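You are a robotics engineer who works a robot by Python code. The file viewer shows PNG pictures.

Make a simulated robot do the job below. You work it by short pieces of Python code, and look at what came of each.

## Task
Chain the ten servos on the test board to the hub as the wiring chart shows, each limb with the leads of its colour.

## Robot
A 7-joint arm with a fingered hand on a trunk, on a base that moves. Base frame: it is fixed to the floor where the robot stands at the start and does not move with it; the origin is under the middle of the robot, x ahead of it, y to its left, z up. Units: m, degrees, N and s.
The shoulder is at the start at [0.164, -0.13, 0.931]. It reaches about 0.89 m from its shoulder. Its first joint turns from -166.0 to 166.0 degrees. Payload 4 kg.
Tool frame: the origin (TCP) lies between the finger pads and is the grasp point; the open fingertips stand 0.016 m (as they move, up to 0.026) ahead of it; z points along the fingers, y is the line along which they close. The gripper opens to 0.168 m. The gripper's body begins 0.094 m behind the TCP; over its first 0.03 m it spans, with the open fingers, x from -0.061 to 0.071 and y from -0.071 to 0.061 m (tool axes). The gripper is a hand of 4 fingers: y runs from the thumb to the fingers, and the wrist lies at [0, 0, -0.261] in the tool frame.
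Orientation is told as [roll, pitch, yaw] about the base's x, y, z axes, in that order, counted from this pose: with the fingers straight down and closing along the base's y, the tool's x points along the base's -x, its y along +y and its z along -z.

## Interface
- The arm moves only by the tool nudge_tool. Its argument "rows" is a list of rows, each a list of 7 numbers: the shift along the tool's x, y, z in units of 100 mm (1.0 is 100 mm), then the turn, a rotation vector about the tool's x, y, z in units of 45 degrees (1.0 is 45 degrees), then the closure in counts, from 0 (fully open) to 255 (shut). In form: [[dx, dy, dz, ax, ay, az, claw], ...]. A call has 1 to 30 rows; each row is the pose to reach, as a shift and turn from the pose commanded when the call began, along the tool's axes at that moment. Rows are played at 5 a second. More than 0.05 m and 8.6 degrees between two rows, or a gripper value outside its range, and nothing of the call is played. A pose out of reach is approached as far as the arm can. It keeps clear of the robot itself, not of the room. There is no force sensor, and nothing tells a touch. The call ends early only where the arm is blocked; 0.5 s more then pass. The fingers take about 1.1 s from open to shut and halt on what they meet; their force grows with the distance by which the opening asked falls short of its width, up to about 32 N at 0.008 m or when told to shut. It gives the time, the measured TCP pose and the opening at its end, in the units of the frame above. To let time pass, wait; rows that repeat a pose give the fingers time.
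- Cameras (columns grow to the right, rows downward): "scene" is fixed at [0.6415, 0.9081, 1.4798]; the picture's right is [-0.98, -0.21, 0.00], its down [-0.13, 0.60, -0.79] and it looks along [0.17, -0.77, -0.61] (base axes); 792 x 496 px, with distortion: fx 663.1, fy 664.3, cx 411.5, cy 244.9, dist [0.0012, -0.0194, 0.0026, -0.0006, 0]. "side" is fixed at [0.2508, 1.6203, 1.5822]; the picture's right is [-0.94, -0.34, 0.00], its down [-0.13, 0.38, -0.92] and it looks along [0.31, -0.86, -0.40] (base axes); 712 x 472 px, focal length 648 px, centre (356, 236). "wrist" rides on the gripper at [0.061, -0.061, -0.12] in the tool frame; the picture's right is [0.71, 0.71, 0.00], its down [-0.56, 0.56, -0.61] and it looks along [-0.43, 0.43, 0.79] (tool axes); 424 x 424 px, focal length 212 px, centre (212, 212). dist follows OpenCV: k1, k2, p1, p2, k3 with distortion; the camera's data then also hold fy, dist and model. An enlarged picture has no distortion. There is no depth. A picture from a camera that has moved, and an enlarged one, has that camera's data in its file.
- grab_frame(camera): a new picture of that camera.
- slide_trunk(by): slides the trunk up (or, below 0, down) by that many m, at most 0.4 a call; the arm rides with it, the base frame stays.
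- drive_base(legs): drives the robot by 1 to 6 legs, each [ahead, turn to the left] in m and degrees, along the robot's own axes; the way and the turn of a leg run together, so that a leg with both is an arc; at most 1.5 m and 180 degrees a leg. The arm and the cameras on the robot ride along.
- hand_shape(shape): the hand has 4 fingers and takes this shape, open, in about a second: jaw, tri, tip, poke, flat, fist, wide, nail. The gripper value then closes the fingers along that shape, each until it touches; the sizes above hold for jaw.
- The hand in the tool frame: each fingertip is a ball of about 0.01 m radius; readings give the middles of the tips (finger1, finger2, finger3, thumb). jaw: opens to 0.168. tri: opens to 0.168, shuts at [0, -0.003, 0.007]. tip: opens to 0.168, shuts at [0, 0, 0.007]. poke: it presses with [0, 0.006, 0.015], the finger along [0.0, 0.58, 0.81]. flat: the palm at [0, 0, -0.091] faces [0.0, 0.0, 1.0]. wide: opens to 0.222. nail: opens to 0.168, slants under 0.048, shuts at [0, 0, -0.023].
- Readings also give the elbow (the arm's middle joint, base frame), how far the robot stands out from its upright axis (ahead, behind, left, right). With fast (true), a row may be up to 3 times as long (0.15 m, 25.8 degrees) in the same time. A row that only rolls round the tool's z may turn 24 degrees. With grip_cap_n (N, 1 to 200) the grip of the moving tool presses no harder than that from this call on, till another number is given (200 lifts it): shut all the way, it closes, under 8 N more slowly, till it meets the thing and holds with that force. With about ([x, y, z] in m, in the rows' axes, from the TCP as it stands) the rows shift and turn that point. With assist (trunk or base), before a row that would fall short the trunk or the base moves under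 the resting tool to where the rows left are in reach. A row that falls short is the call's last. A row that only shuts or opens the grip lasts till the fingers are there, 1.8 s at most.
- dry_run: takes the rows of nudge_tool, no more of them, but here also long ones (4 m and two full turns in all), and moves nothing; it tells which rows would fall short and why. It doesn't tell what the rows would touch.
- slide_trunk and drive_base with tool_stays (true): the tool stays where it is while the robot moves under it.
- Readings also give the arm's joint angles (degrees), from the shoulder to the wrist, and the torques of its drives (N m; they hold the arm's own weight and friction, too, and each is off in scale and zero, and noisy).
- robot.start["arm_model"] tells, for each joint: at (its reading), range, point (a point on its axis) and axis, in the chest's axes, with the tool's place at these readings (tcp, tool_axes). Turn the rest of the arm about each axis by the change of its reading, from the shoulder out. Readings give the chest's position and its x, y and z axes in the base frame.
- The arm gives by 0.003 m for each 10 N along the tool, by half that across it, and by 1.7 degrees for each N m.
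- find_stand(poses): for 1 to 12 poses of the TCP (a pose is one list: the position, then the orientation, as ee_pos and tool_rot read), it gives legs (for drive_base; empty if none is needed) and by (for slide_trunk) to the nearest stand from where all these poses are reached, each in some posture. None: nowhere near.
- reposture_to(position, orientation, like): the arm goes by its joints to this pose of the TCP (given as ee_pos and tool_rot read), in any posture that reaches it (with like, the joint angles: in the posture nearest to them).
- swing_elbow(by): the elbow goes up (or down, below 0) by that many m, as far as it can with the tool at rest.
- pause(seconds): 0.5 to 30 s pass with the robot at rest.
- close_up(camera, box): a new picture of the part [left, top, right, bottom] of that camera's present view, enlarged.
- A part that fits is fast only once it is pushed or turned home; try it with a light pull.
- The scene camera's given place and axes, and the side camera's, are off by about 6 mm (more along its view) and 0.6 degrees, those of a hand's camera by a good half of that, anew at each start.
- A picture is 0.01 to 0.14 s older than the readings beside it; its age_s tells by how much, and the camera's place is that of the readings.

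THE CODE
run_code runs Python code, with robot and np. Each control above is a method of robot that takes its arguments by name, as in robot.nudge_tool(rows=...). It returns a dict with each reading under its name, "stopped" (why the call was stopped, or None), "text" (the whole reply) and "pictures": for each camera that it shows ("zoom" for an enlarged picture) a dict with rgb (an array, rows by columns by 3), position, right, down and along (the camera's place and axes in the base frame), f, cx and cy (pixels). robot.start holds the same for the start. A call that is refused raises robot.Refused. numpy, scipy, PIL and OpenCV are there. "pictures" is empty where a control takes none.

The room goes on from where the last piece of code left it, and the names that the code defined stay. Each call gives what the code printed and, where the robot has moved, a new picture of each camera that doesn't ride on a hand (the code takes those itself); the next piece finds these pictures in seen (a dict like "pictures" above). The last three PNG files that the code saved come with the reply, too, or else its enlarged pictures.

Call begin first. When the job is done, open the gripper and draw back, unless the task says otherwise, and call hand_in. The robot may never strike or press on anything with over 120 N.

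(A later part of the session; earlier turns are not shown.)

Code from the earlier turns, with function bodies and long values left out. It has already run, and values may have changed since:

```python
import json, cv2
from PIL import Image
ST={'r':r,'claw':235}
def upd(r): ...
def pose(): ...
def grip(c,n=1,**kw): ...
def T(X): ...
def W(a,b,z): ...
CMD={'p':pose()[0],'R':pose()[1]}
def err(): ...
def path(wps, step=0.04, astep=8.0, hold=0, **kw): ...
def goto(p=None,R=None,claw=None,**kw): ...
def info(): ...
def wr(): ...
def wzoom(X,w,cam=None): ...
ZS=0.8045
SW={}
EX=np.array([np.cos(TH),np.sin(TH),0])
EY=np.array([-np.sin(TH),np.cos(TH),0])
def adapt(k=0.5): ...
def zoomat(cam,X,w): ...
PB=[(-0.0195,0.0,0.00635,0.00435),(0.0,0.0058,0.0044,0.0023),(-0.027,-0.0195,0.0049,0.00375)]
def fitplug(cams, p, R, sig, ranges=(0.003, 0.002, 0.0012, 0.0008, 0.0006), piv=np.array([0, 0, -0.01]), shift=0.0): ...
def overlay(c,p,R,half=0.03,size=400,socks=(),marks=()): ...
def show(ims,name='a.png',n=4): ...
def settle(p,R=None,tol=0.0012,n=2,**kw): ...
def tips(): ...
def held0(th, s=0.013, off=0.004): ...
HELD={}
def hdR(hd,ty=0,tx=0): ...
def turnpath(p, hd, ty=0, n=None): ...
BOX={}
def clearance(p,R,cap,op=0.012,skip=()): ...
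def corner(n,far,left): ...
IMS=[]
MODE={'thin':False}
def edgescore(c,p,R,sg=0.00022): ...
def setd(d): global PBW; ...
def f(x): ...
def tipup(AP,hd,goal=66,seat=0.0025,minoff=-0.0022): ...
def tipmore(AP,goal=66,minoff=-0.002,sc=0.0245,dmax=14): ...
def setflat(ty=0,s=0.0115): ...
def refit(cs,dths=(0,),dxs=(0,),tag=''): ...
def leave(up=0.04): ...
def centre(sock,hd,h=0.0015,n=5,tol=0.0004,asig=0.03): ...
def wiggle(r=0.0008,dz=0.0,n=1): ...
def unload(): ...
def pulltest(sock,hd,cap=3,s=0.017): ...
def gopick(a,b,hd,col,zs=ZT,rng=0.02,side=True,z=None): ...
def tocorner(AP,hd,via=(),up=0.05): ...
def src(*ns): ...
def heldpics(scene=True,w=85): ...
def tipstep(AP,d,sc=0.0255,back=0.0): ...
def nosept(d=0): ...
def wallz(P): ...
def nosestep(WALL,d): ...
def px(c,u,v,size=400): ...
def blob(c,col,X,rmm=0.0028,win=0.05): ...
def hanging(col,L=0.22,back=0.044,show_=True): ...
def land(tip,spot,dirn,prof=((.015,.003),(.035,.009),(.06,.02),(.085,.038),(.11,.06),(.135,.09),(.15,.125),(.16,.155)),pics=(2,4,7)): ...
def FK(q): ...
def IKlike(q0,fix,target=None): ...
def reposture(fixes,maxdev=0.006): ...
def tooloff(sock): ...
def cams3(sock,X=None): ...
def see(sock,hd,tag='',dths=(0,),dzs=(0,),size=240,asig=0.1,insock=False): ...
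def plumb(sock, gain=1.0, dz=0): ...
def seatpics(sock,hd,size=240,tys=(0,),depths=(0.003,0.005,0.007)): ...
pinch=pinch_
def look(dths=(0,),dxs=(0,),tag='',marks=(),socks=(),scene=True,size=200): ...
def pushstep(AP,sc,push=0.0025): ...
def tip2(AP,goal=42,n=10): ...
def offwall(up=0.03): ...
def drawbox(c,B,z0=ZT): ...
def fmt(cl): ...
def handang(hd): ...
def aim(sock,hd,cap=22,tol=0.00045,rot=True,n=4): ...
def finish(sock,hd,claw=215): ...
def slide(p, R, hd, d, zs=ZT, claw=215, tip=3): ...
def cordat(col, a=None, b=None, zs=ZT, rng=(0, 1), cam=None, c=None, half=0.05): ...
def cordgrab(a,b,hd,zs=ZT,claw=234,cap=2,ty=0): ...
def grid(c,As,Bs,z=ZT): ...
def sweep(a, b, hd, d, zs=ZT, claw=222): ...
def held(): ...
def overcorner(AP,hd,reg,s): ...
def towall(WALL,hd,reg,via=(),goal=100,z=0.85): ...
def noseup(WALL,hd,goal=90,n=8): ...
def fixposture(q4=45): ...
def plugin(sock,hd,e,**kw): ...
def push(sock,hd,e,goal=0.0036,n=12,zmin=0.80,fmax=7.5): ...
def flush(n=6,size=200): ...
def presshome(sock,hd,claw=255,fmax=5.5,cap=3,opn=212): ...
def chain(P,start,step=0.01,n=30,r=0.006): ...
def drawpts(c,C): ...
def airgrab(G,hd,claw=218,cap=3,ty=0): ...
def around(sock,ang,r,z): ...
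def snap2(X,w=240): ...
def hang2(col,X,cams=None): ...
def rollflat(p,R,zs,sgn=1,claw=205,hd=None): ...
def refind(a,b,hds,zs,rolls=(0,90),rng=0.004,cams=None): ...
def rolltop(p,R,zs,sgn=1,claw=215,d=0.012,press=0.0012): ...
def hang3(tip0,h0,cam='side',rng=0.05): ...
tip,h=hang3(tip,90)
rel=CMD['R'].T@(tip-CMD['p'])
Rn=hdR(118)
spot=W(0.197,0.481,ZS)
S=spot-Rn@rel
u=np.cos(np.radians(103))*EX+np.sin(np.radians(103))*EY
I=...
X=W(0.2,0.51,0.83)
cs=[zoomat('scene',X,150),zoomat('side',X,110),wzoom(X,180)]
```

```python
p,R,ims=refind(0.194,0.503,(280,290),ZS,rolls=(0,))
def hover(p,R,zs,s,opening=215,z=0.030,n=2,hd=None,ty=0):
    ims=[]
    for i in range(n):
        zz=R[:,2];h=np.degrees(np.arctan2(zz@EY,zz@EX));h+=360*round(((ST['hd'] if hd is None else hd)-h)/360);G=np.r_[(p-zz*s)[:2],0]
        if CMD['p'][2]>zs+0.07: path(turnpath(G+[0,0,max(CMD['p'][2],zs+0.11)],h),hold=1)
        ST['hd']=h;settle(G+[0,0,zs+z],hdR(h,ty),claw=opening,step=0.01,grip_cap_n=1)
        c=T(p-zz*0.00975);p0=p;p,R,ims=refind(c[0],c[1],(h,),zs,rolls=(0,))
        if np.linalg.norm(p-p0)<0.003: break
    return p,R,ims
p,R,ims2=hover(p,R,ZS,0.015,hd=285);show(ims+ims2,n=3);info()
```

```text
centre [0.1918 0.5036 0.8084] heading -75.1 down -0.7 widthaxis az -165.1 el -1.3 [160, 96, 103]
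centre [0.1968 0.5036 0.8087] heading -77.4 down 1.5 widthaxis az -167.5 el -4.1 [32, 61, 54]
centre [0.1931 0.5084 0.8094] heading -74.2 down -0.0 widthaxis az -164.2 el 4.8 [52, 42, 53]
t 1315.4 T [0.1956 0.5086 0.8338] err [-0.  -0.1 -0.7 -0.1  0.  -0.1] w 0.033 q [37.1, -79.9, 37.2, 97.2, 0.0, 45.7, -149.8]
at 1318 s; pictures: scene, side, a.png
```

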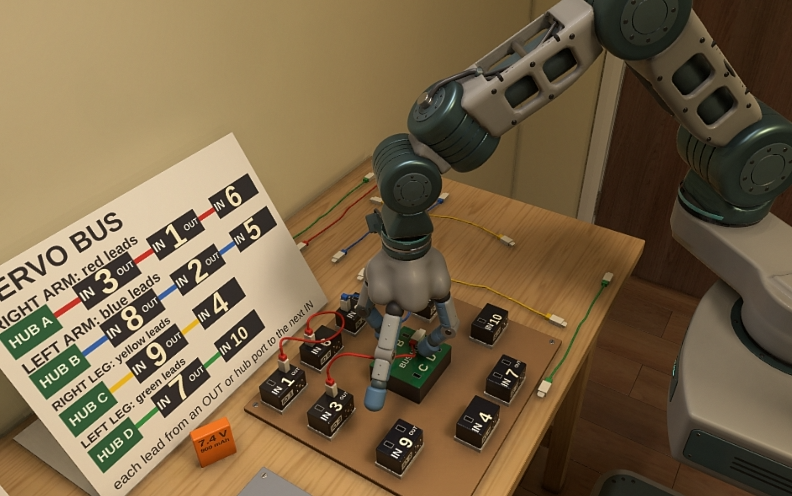

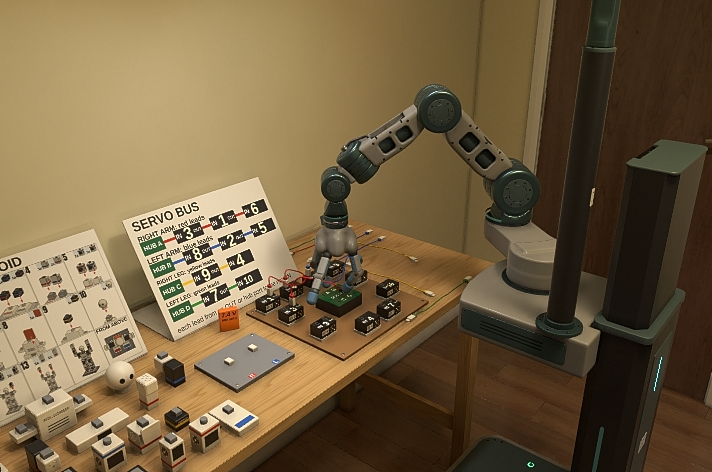

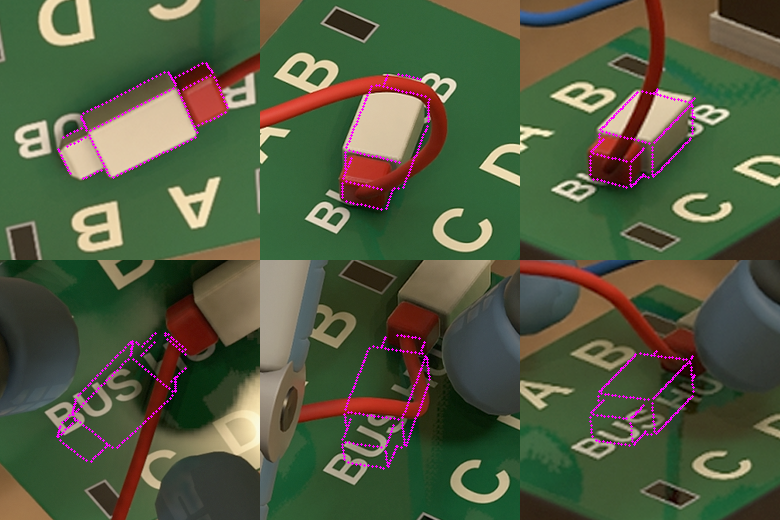

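```python
X=W(0.2,0.53,0.85);cs=[zoomat('scene',X,190),zoomat('side',X,140),wr()]
Image.fromarray(np.hstack([cv2.resize(c['rgb'],(int(c['rgb'].shape[1]*500/c['rgb'].shape[0]),500)) for c in cs])).save('a.png')
p,R,ims=refind(0.195,0.468,(270,280,290),ZS,rolls=(0,),rng=0.005);show(ims,'b.png',n=3)
```

```text
centre [0.1996 0.4734 0.8079] heading -88.2 down -0.4 widthaxis az -178.2 el -0.2 [134, 130, 43]
at 1324 s; pictures: b.png
```

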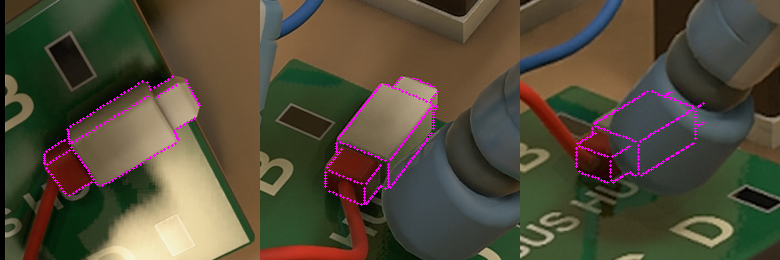

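View /tmp/a.png

```text
The path /tmp/a.png does not exist. Please provide a valid path.
```

```python
import os;print(os.getcwd())
Image.fromarray(np.hstack([cv2.resize(c['rgb'],(int(c['rgb'].shape[1]*450/c['rgb'].shape[0]),450)) for c in cs])).save('c.png')
```

```text
/workdir/runs/start0
at 1324 s; pictures: c.png
```

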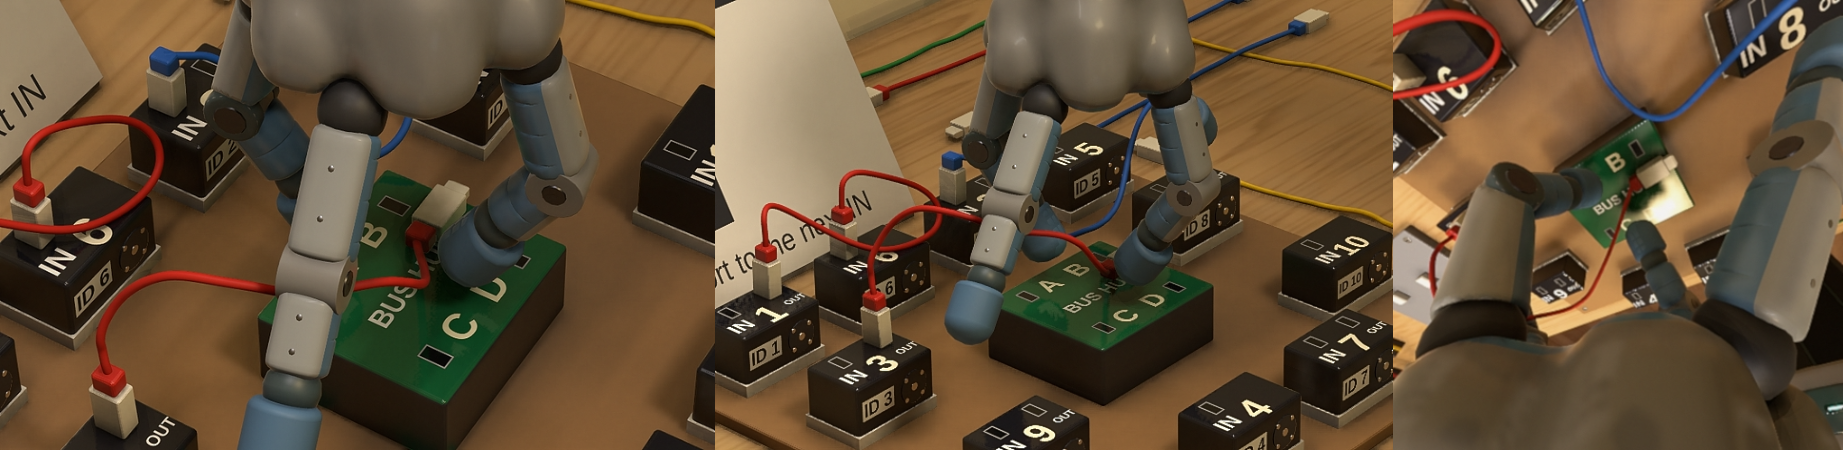

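```python
goto(CMD['p']+[0,0,0.055],step=0.008,hold=2)
p,R,ims=refind(0.199,0.478,(262,272,282),ZS,rolls=(0,),rng=0.006,cams=None)
for dh in (0,-6):
    zz=R[:,2];h=np.degrees(np.arctan2(zz@EY,zz@EX))%360+dh;G=p-zz*0.015
    for ty in (-12,-16,-20):
        Rg=hdR(h,ty);print(dh,ty,fmt(clearance(np.r_[G[:2],ZS+0.0155]-Rg@[0,0,0.007]*[1,1,0],Rg,1,0.025)))
show(ims,n=3)
```

```text
centre [0.2007 0.4729 0.8072] heading -88.5 down -0.6 widthaxis az -178.5 el -0.9 [125, 144, 107]
0 -12 {'pinch': (0.1, 'hub'), 'front': (3.3, 's8')}
0 -16 {'pinch': (0.1, 'hub'), 'front': (3.0, 's8')}
0 -20 {'pinch': (0.2, 'hub'), 'front': (3.0, 's8')}
-6 -12 {'rear': (29.8, 'plug3o'), 'pinch': (0.1, 'hub'), 'front': (15.8, 's8')}
-6 -16 {'pinch': (0.1, 'hub'), 'front': (15.5, 's8')}
-6 -20 {'pinch': (0.2, 'hub'), 'front': (8.8, 'board')}
at 1330 s; pictures: scene, side, a.png
```

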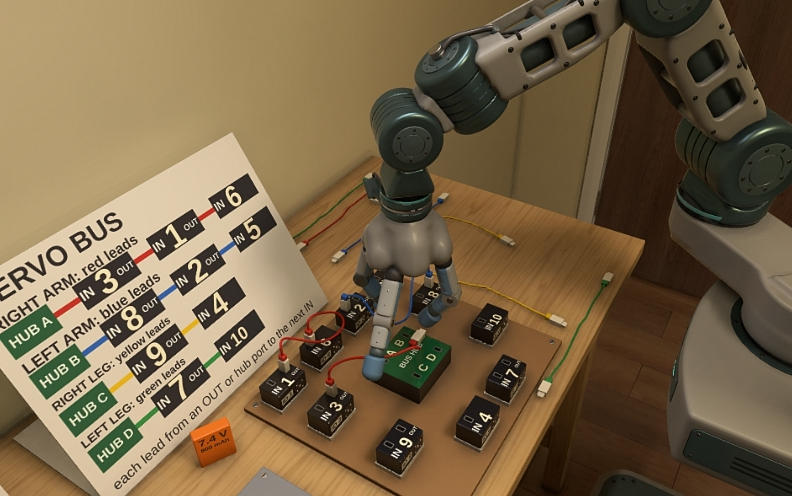

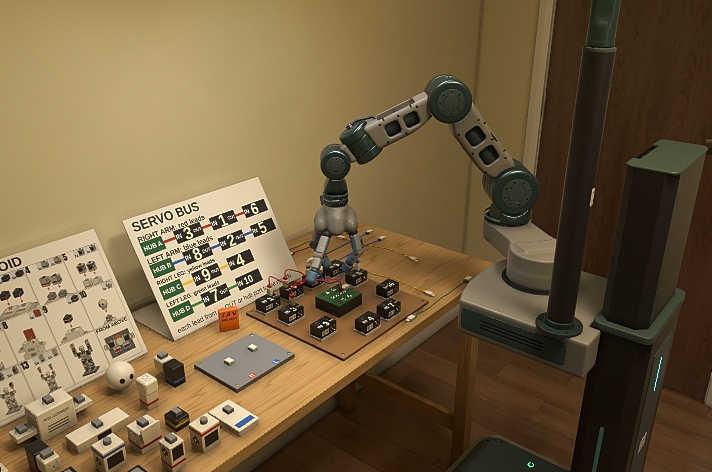

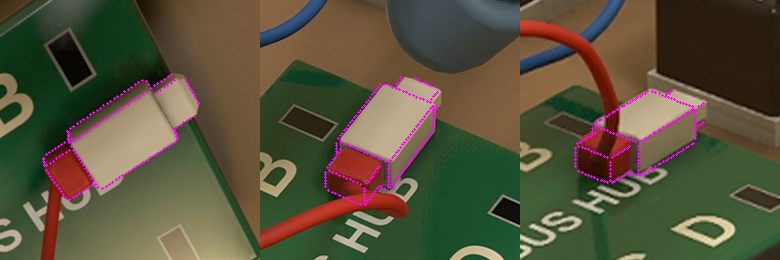

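```python
zz=R[:,2];h=np.degrees(np.arctan2(zz@EY,zz@EX))%360-4;G=np.r_[(p-zz*0.015)[:2],0];Rg=hdR(h,-18);ST['hd']=h
o=-Rg@[0,0,0.007]*[1,1,0]
goto(G+o+[0,0,0.895],hdR(h),step=0.01,astep=5);goto(None,Rg,claw=218,astep=5,hold=1)
settle(G+o+[0,0,ZS+0.030],Rg,step=0.008);p0=p
c=T(p-zz*0.00975);p,R,ims=refind(c[0],c[1],(h+4,),ZS,rolls=(0,));print('moved',np.round((p-p0)*1000,1))
if np.linalg.norm(p-p0)<0.005:
    pinch(p,R,zs=ZS,s=0.015,cap=1,opening=222,dh=-4,ty=-18)
    ST['reg']='B';setflat(-18,0.015);look((0,8,-8),(0,0.002,-0.002),tag='lifted',size=260);ims+=IMS.pop()
show(ims,n=3)
```

```text
centre [0.1994 0.4735 0.8079] heading -88.4 down -0.4 widthaxis az -178.4 el -0.3 [141, 98, 82]
moved [-1.   0.9  0.7]
{'pinch': (0.1, 'hub'), 'front': (12.2, 's8')}
pinch [-0.2  0.8  1.2  0.2 -0.  -0.1] contact z 0.8195 w 24.5 side x 120 z -10.5 | f2 [ 0.1 19.2  5.4] th [  0.1 -20.8   5.8]
  up w 24.5 side x 120 z -10.5 | f2 [ 0.1 19.2  5.4] th [  0.1 -20.8   5.8]
  up w 24.6 side x 120 z -10.5 | f2 [-0.4 19.4  6. ] th [  0.1 -20.8   5.8]
  up w 24.6 side x 120 z -10.5 | f2 [-0.4 19.4  6. ] th [  0.1 -20.8   5.8]
  up w 24.6 side x 120 z -10.5 | f2 [-0.4 19.4  6. ] th [  0.1 -20.8   5.8]
  up w 13.4 side x 124 z -11.4 | f2 [ 0.2 15.4  6.8] th [  0.6 -15.9   6.9]
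  up w 9.6 side x 120 z -10.2 | f2 [ 0.  15.   6.4] th [ -0.2 -14.    6.7]
lifted w 8.5 side x 121 z -9.6 | f2 [-0.1 14.2  6.5] th [  0.2 -13.7   6. ]
lifted piv -30 s 15.6 off 9.4 lean 6 tw 1 y 1.9 [31, 34, 29] w 8.5
at 1353 s; pictures: scene, side, a.png
```

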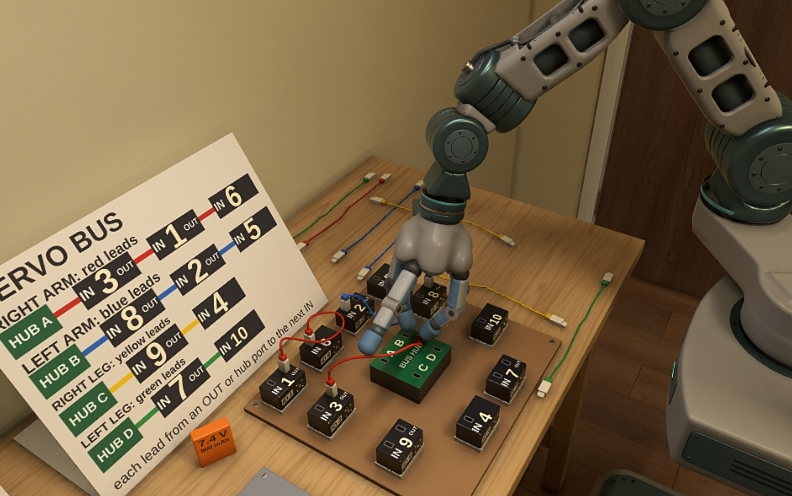

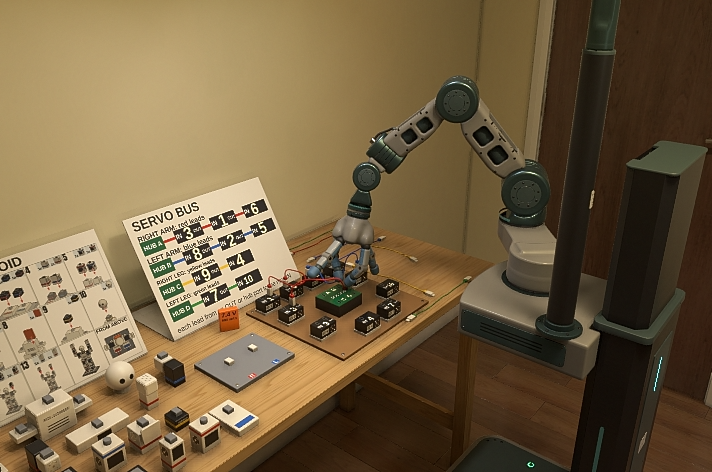

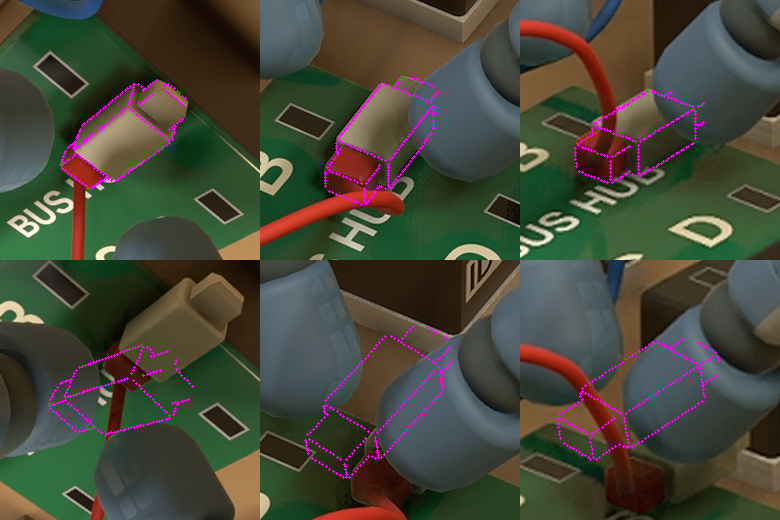

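```python
grip(218,2,grip_cap_n=1)
p,R,ims=refind(0.192,0.470,(245,255,265),ZS,rolls=(0,),rng=0.005);show(ims,n=3);info()
for ty in (-8,-12,-18):
    zz=R[:,2];h=np.degrees(np.arctan2(zz@EY,zz@EX))%360;G=p-zz*0.014;Rg=hdR(h,ty);print(ty,fmt(clearance(np.r_[G[:2],ZS+0.0155]-Rg@[0,0,0.007]*[1,1,0],Rg,1,0.025)))
```

```text
centre [0.1954 0.4622 0.808 ] heading -89.5 down -0.2 widthaxis az -179.5 el 1.7 [140, 81, 63]
t 1353.9 T [0.1988 0.4764 0.8379] err [-0.4 -0.1  0.4  0.2  0.   0. ] w 0.0255 q [49.2, -76.6, 32.7, 107.4, -17.7, 29.2, -140.0]
-8 {'pinch': (0.0, 'hub'), 'front': (14.3, 's8')}
-12 {'pinch': (0.1, 'hub'), 'front': (11.8, 's8')}
-18 {'pinch': (0.1, 'hub'), 'front': (10.6, 's8')}
at 1354 s; pictures: scene, side, a.png
```

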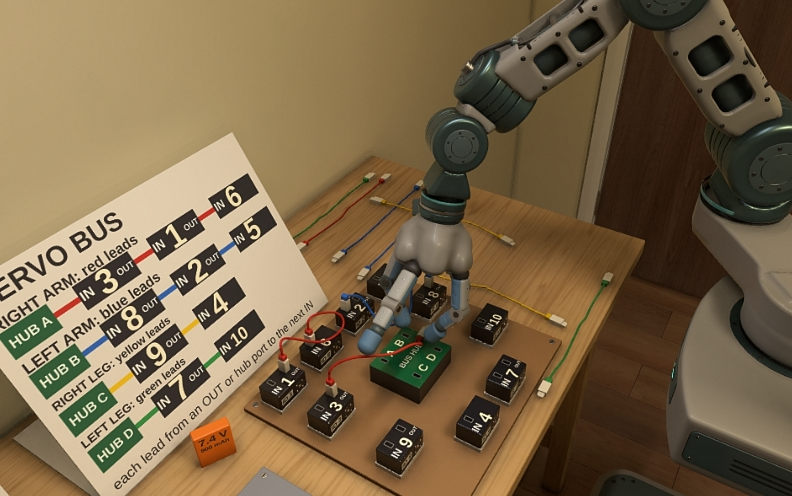

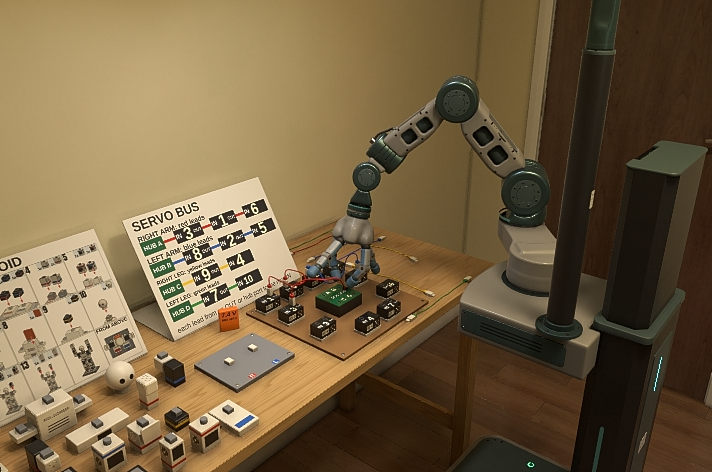

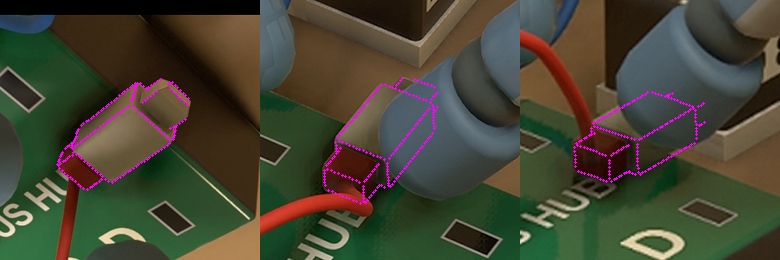

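```python
zz=R[:,2];h=np.degrees(np.arctan2(zz@EY,zz@EX))%360;Rg=hdR(h,-15);ST['hd']=h
G=np.r_[(p-zz*0.0075)[:2],0]-Rg@[0,0,0.009]*[1,1,0]
settle(G+[0,0,ZS+0.028],Rg,claw=226,tol=0.0008,step=0.006,astep=3)
c=T(p-zz*0.00975);p0=p;p,R,ims=refind(c[0],c[1],(h,),ZS,rolls=(0,),rng=0.003);print('moved',np.round((p-p0)*1000,1))
goto(G+[0,0,ZS+0.019],step=0.004,hold=1);adapt(0.6);goto(G+[0,0,ZS+0.0148],step=0.002,hold=2);print(np.round(err(),1),pose()[0][2])
grip(255,3,grip_cap_n=1);print(tips())
ST['reg']='B';setflat(-15,0.009);look((0,8,-8),(0,0.002,-0.002),tag='pinched',size=260);ims+=IMS.pop();show(ims,n=3)
```

```text
centre [0.1953 0.4628 0.8083] heading -89.2 down -0.3 widthaxis az -179.2 el -1.3 [100, 133, 113]
moved [0.2 0.6 0.3]
[-1.7 -0.2  3.  -0.1 -0.  -0. ] 0.8223
w 10.3 side x 122 z -10.6 | f2 [ 0.3 14.   7. ] th [  0.  -14.4   6.2]
pinched piv -15 s 7.1 off 7.2 lean 0 tw 2 y 0.6 [65, 95, 91] w 10.3
at 1360 s; pictures: scene, side, a.png
```

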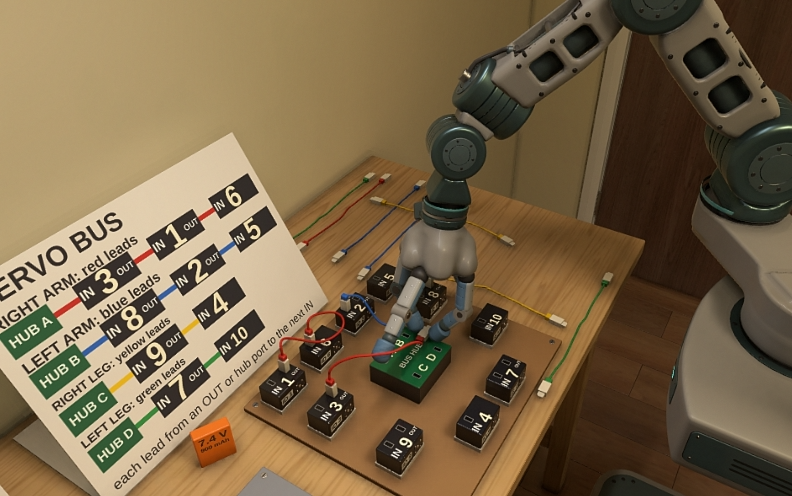

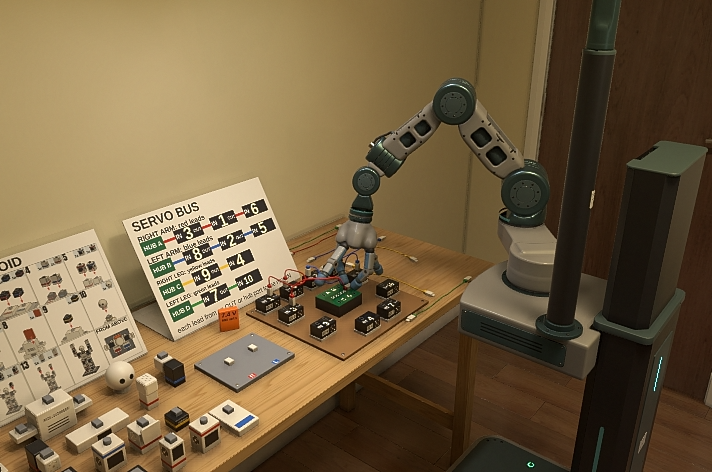

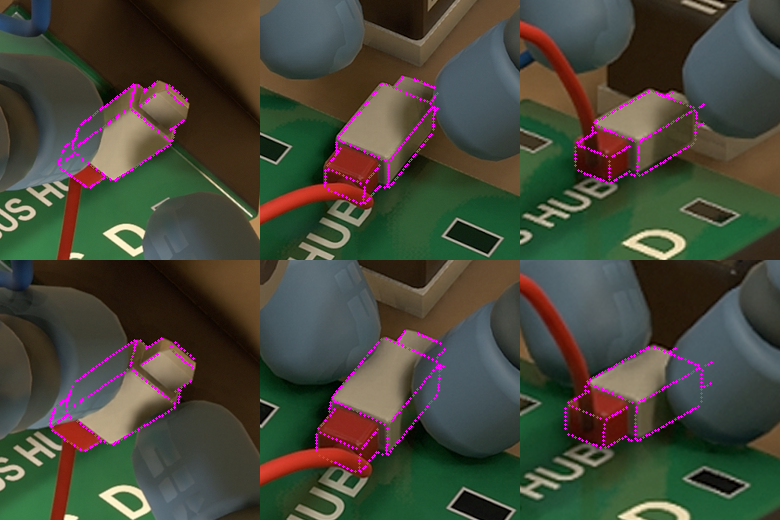

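```python
goto(CMD['p']+[0,0,0.0055],step=0.002,hold=1);print(tips())
wps=[(W(0.192,0.470,0.8245),hdR(262,-14),None),(W(0.182,0.478,0.8245),hdR(243,-11),None),(W(0.172,0.479,0.8245),hdR(225,-9),None)];ST['hd']=225
path(wps,step=0.005,astep=4,hold=1);ST['reg']='D'
look((0,8,-8),(0,0.002,-0.002),tag='moved',size=260);ims=IMS.pop()
show(ims+[cv2.resize(i,(260,260)) for i in snap2(W(0.19,0.52,0.84),220)],n=5)
```

```text
w 8.9 side x 122 z -10.6 | f2 [ 0.3 14.   7. ] th [ -0.1 -15.1   6.3]
moved piv -16 s 6.2 off 8.8 lean 2 tw 4 y 0.1 [93, 64, 58] w 9.0
at 1364 s; pictures: scene, side, a.png
```

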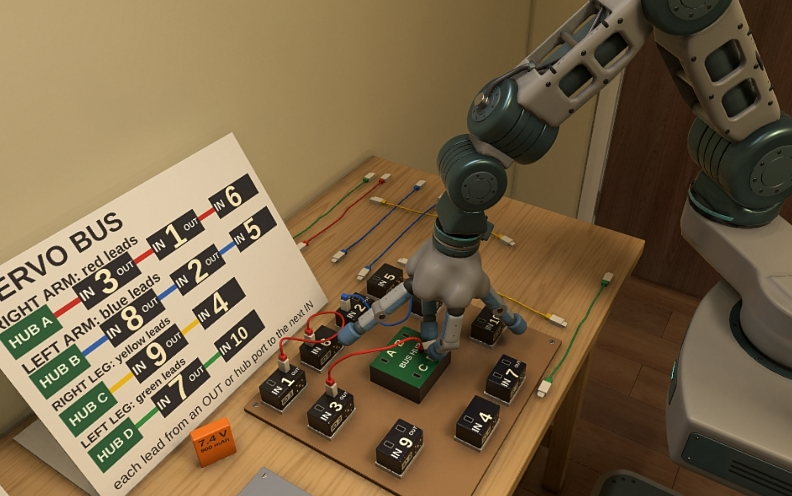

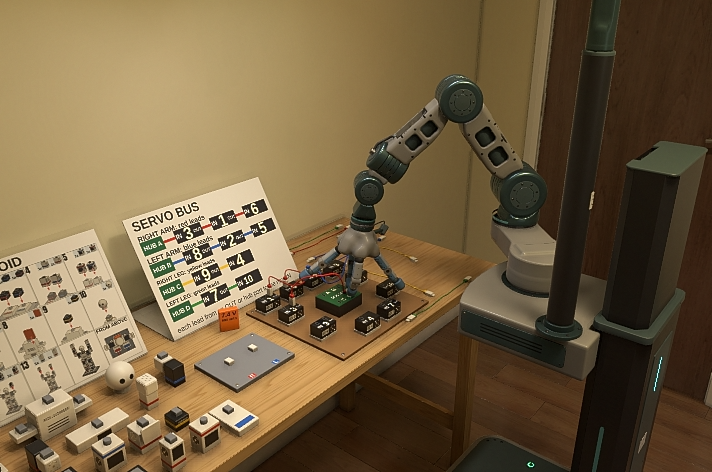

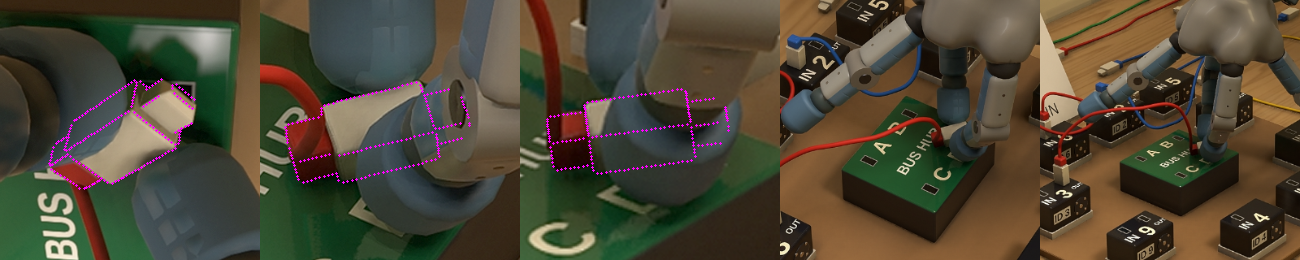

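```python
goto(CMD['p']-[0,0,0.003],step=0.0015,hold=1);grip(226,2,grip_cap_n=1);goto(CMD['p']+[0,0,0.003],hold=1)
p,R,ims=refind(0.176,0.483,(218,228),ZS,rolls=(0,),rng=0.003)
def pinch2(p,R,zs,s,ty=0,dh=0,opening=226,lift=0.0):
    z=R[:,2];h=np.degrees(np.arctan2(z@EY,z@EX))+dh;h+=360*round((ST['hd']-h)/360);ST['hd']=h
    Rg=hdR(h,ty);G=np.r_[(p-z*s)[:2],0]-Rg@[0,0,0.008]*[1,1,0]
    cl=clearance(G+[0,0,zs+0.0155],Rg,1,0.02);print(fmt(cl))
    if min([v[0] for v in cl.values()]+[9])<-0.6: raise RuntimeError('no room')
    if CMD['p'][2]>zs+0.05: goto(G+[0,0,CMD['p'][2]],Rg,claw=opening,grip_cap_n=1)
    if CMD['p'][2]>zs+0.027: settle(G+[0,0,zs+0.027],Rg,claw=opening,tol=0.001,grip_cap_n=1,step=0.012)
    goto(G+[0,0,zs+0.0195],Rg,opening,step=0.005,hold=1,grip_cap_n=1);adapt(0.6)
    goto(G+[0,0,zs+0.0195],claw=232,hold=2)
    goto(G+[0,0,zs+0.0145],step=0.0025,hold=1);e=err()
    goto(G+[0,0,zs+0.0158],hold=1)
    grip(255,3,grip_cap_n=1);print('pinch',np.round(e,1),np.round(err()[2],1),tips())
    wmax=0.0085 if MODE['thin'] else 0.0128
    for i in range(5):
        if ST['r']['grip_width']<wmax: break
        goto(CMD['p']+[0,0,0.0004],hold=2);print('  up',tips())
    if ST['r']['grip_width']>=wmax: raise RuntimeError('not closed')
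    ST['cap']=1;setflat(ty,s)
    if lift: goto(CMD['p']+[0,0,lift],step=0.004,hold=1);held()
pinch2(p,R,ZS,0.0145,ty=-8,lift=0.003)
look((0,8,-8),(0,0.002,-0.002),tag='pinched',size=260);show(ims+IMS.pop(),n=3)
```

```text
centre [0.1748 0.4828 0.8082] heading -135.1 down 0.5 widthaxis az 134.9 el -1.6 [111, 70, 42]
{'pinch': (0.0, 'hub'), 'front': (12.2, 's10')}
pinch [-0.   0.1  2.2 -0.  -0.1 -0.1] 1.5 w 10.0 side x 123 z -12.0 | f2 [-0.1 14.7  7.1] th [  0.1 -15.3   5.5]
pinched piv -9 s 16.1 off 7.5 lean 0 tw -2 y 1.3 [81, 41, 46] w 10.1
at 1372 s; pictures: scene, side, a.png
```

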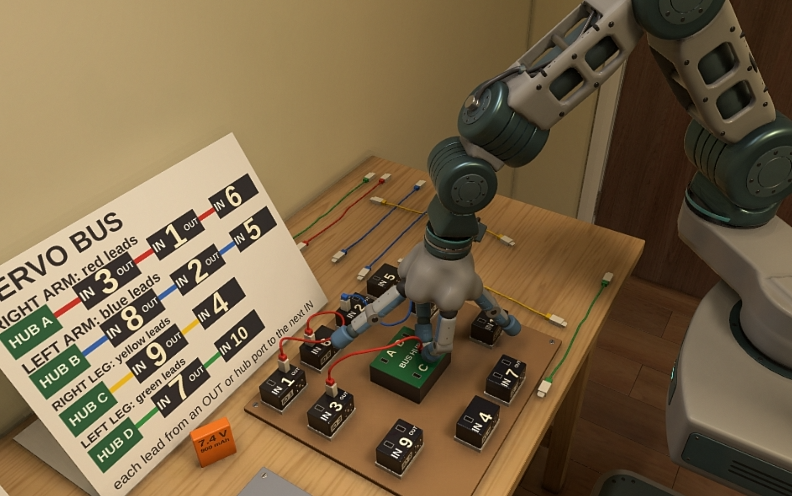

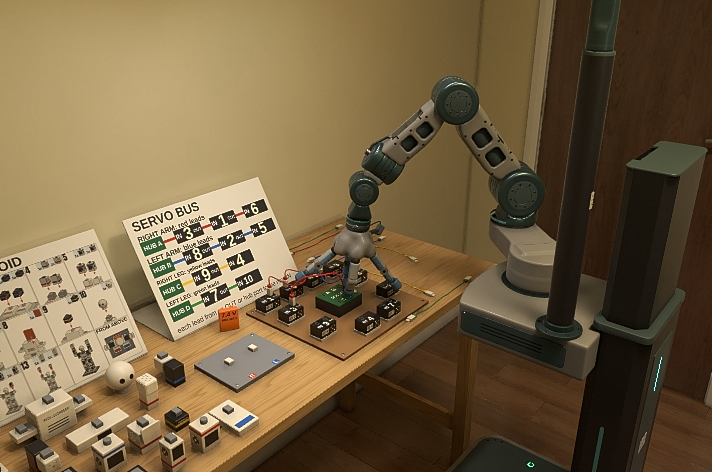

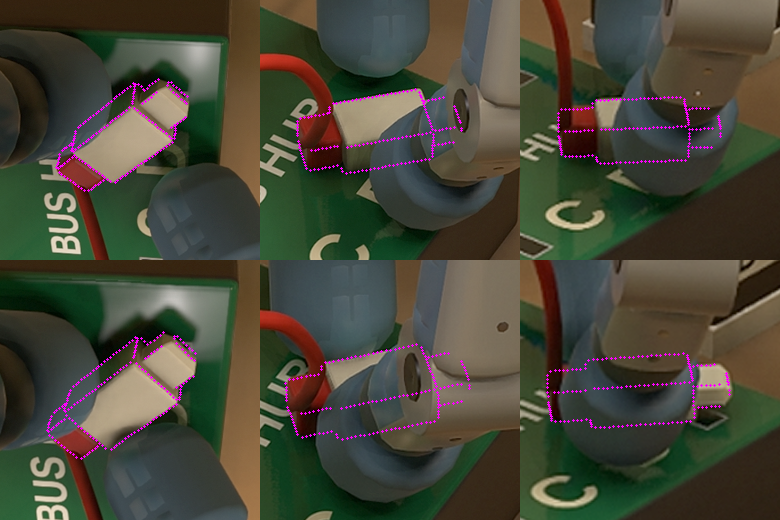

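```python
AP=corner('hub',0,0);hd=225;Rg=CMD['R']
print(fmt(clearance(AP-Rg@[-0.011,0,-0.002],Rg,3)))
Ad=HELD['p']+HELD['R']@[-PB[0][3]-0.0025,0,-0.018]
A=HELD['Rt'].T@(AP-HELD['pt']);d=HELD['Rt']@(A-Ad);print(np.round(d*1000,1))
goto(CMD['p']+d*[1,1,0],step=0.005,hold=1)
try:
    look((0,6,-6),(0,0.002,-0.002),tag='over',marks=[AP]);tip2(AP,goal=40)
finally: flush(9)
info()
```

```text
{'rear': (4.2, 'hub'), 'pinch': (7.4, 'hub'), 'front': (8.1, 'board')}
[-34.6 -18.2   1.3]
over piv -8 s 16.3 off 7.2 lean 0 tw -2 y 1.4 [77, 61, 42] w 10.1  apex [ -6.9  -0.2 -16.9]
push 18 piv -2 s 16.1 off 6.0 lean -2 tw 1 y 0.8 [66, 38, 32] w 10.2  apex [ -2.8  -0.3 -17.3]
push 18 piv 7 s 17.0 off 4.7 lean -1 tw 1 y 0.9 [76, 60, 47] w 10.2  apex [ -4.4   0.1 -17.8]
push 18 piv 15 s 16.4 off 5.6 lean -4 tw -2 y 0.3 [72, 40, 30] w 9.8  apex [ -0.9  -0.9 -18. ]
push 18 piv 21 s 17.1 off 2.2 lean -0 tw -5 y 1.2 [86, 39, 36] w 9.9  apex [ -5.2   0.6 -17.6]
push 26 piv 38 s 17.1 off 2.1 lean 1 tw -3 y 1.0 [84, 60, 19] w 9.4  apex [ -4.1   0.4 -25.7]
push 26 piv 59 s 17.4 off 2.1 lean -0 tw -1 y 0.6 [80, 30, 33] w 9.5  apex [ -4.2   0.8 -24.9]
push 26 piv 74 s 19.6 off 2.0 lean -2 tw 1 y -0.8 [67, 20, 29] w 9.6  apex [ -0.4  -2.6 -27.5]
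t 1381.9 T [0.1484 0.4553 0.8022] err [ 0.5 -0.   0.8 -0.2 -0.1 -0.3] w 0.0096 q [45.5, -87.0, 28.7, 120.9, -0.8, 22.2, -93.1]
at 1382 s; pictures: scene, side, a.png
```

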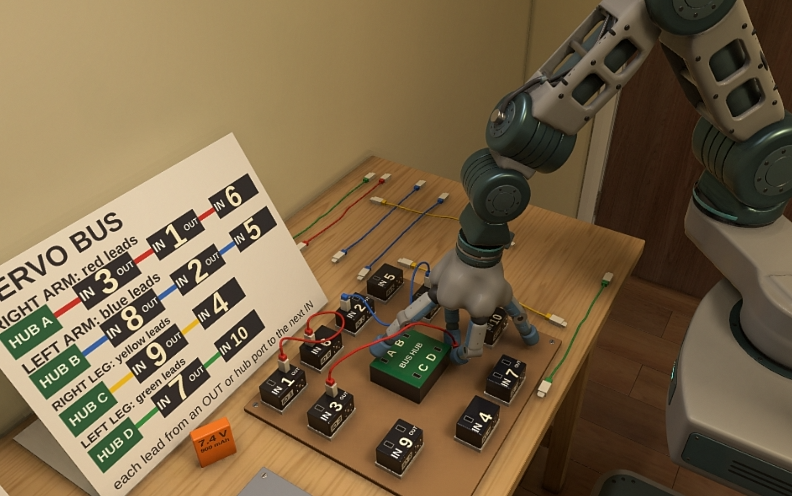

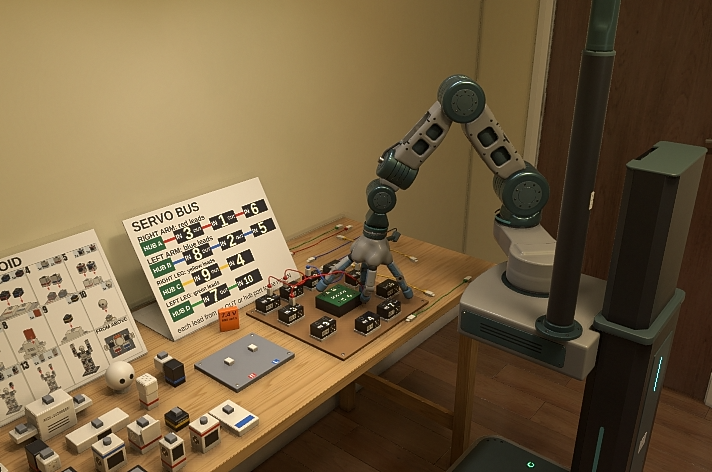

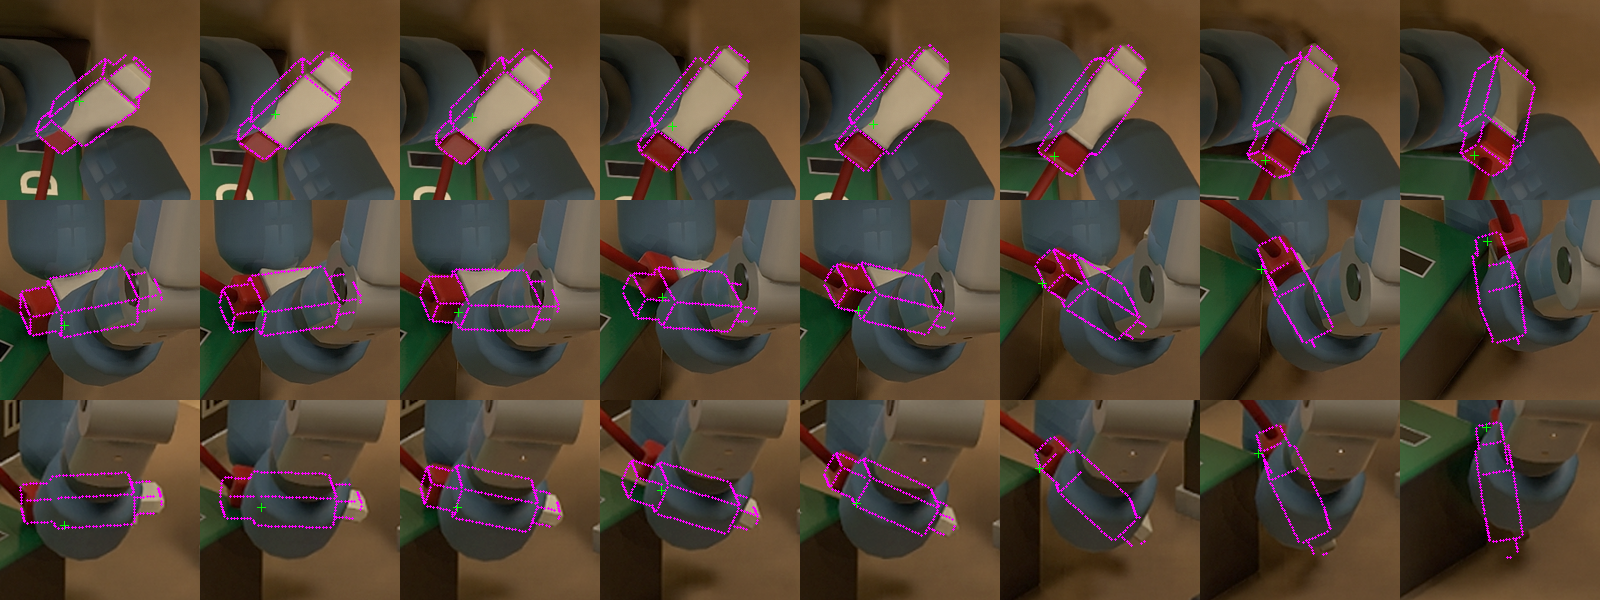

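```python
HELD['p'],HELD['R']=held0(72,0.017,0.002-0.002)
leave(0.045)
try:
    towall(W(BOX['s4'][1],0.548,ZS),180,'4i',via=[(W(0.135,0.50,0.852),205)],goal=99)
finally: flush(8)
print(tips());info()
```

```text
carried piv 72 s 17.0 off -0.2 lean -0 tw 2 y 0.9 [66, 82, 71] w 9.6  
wall piv 71 s 16.4 off -0.7 lean -0 tw 2 y 1.2 [58, 76, 74] w 9.6  
down piv 71 s 17.0 off -0.0 lean -1 tw 2 y 0.7 [66, 77, 83] w 9.6  
nose piv 85 s 16.8 off 0.1 lean -0 tw 1 y 0.5 [44, 52, 55] w 9.6  
     wall [ 4.1 -1.1 23.9] nose [ 4.3 -0.5 27.3]
nose piv 101 s 16.7 off 0.8 lean -0 tw 2 y 0.3 [43, 41, 55] w 9.6  
     wall [-1.7 -0.7 25.7] nose [-2.6 -0.3 27.4]
after piv 89 s 16.7 off 0.4 lean -2 tw 3 y 0.5 [47, 45, 57] w 9.6  
w 9.6 side x 111 z -2.6 | f2 [-0.5 10.9  5.4] th [ -0.9 -12.1   4.5]
t 1393.3 T [0.0852 0.5481 0.8427] err [-0.1  0.1 -1.1 -0.2  0.1  0.1] w 0.0096 q [31.6, -90.4, 26.0, 113.3, -0.3, 40.6, -30.7]
at 1393 s; pictures: scene, side, a.png
```

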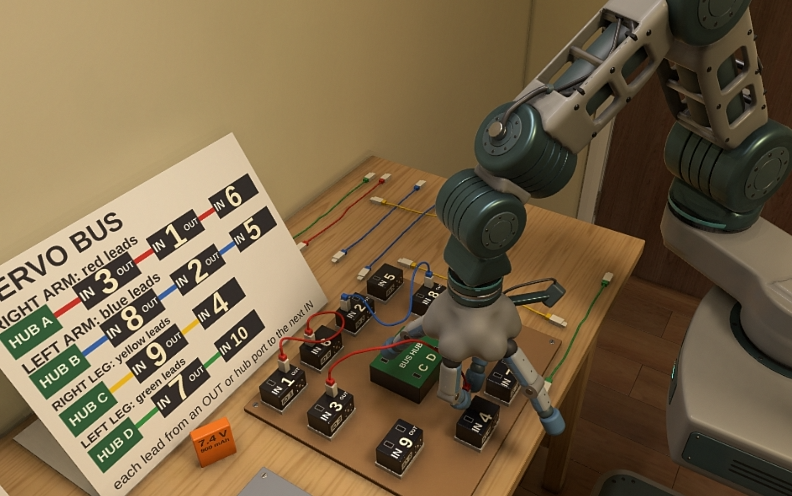

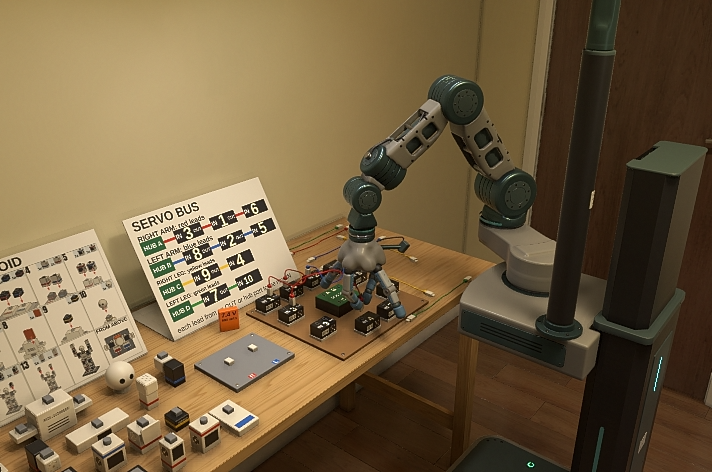

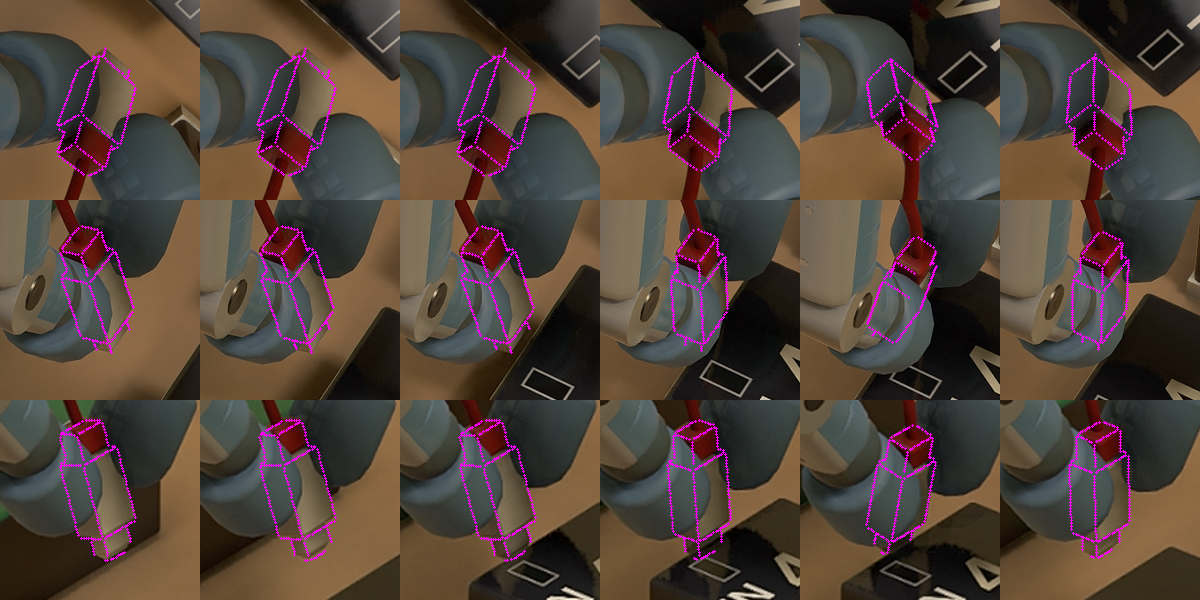

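```python
try:
    noseup(W(BOX['s4'][1],0.548,ZS),180,goal=108);offwall(0.014);look((0,-8,-16),tag='after')
    grip(255,2,grip_cap_n=5);sock='1i'
    goto(CMD['p']+[0,0,0.03],step=0.01)
    for v,h in ((W(0.12,0.63,0.885),155),(W(0.19,0.69,0.895),120),(W(0.27,0.69,0.895),95),(W(0.324,0.648,0.88),90)): path(turnpath(v,h),step=0.012,astep=6)
    settle(SW[sock]+[0,0,0.062],hdR(90,3),step=0.008);info();fixposture(40)
    e,a=see(sock,90,'over',dths=(0,-8,8),dzs=(0,0.002),size=200)
finally: flush(6)
```

```text
wall piv 89 s 16.8 off 0.4 lean -1 tw 3 y 0.6 [43, 42, 66] w 9.6  
down piv 89 s 15.9 off 0.1 lean -1 tw 4 y 0.9 [44, 46, 59] w 9.6  
nose piv 103 s 17.4 off 0.9 lean -0 tw 1 y 0.2 [35, 48, 43] w 9.6  
     wall [-3.2 -0.8 25.4] nose [-3.6 -0.3 28. ]
nose piv 109 s 17.9 off 1.2 lean 2 tw 5 y 0.0 [47, 55, 39] w 9.6  
     wall [-6.1 -0.5 25.2] nose [-6.5  1.  27.8]
after piv 99 s 17.4 off 1.0 lean 1 tw 6 y 0.1 [46, 39, 44] w 9.6  
t 1409.7 T [0.3242 0.6431 0.8674] err [ 0.1  0.4  0.9  0.1 -0.3  0.1] w 0.0088 q [5.1, -42.7, 55.2, 57.4, -5.6, 65.6, 42.9]
{4: 0} [  7.  -46.8  56.2  55.5  -0.8  66.5  40.6] res 4.37 dev 0.2
Traceback (most recent call last):
  File "code198", line 6, in <module>
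    settle(SW[sock]+[0,0,0.062],hdR(90,3),step=0.008);info();fixposture(40)
                                                             ~~~~~~~~~~^^^^
  File "code165", line 8, in fixposture
    if abs(q[4])>4: reposture([{4:0}])
                    ~~~~~~~~~^^^^^^^^^
  File "code129", line 13, in reposture
    if dev>maxdev or e_>1: raise RuntimeError('step too big')
                           ^^^^^^^^^^^^^^^^^^^^^^^^^^^^^^^^^^
RuntimeError: step too big
at 1410 s; pictures: scene, side, a.png
```

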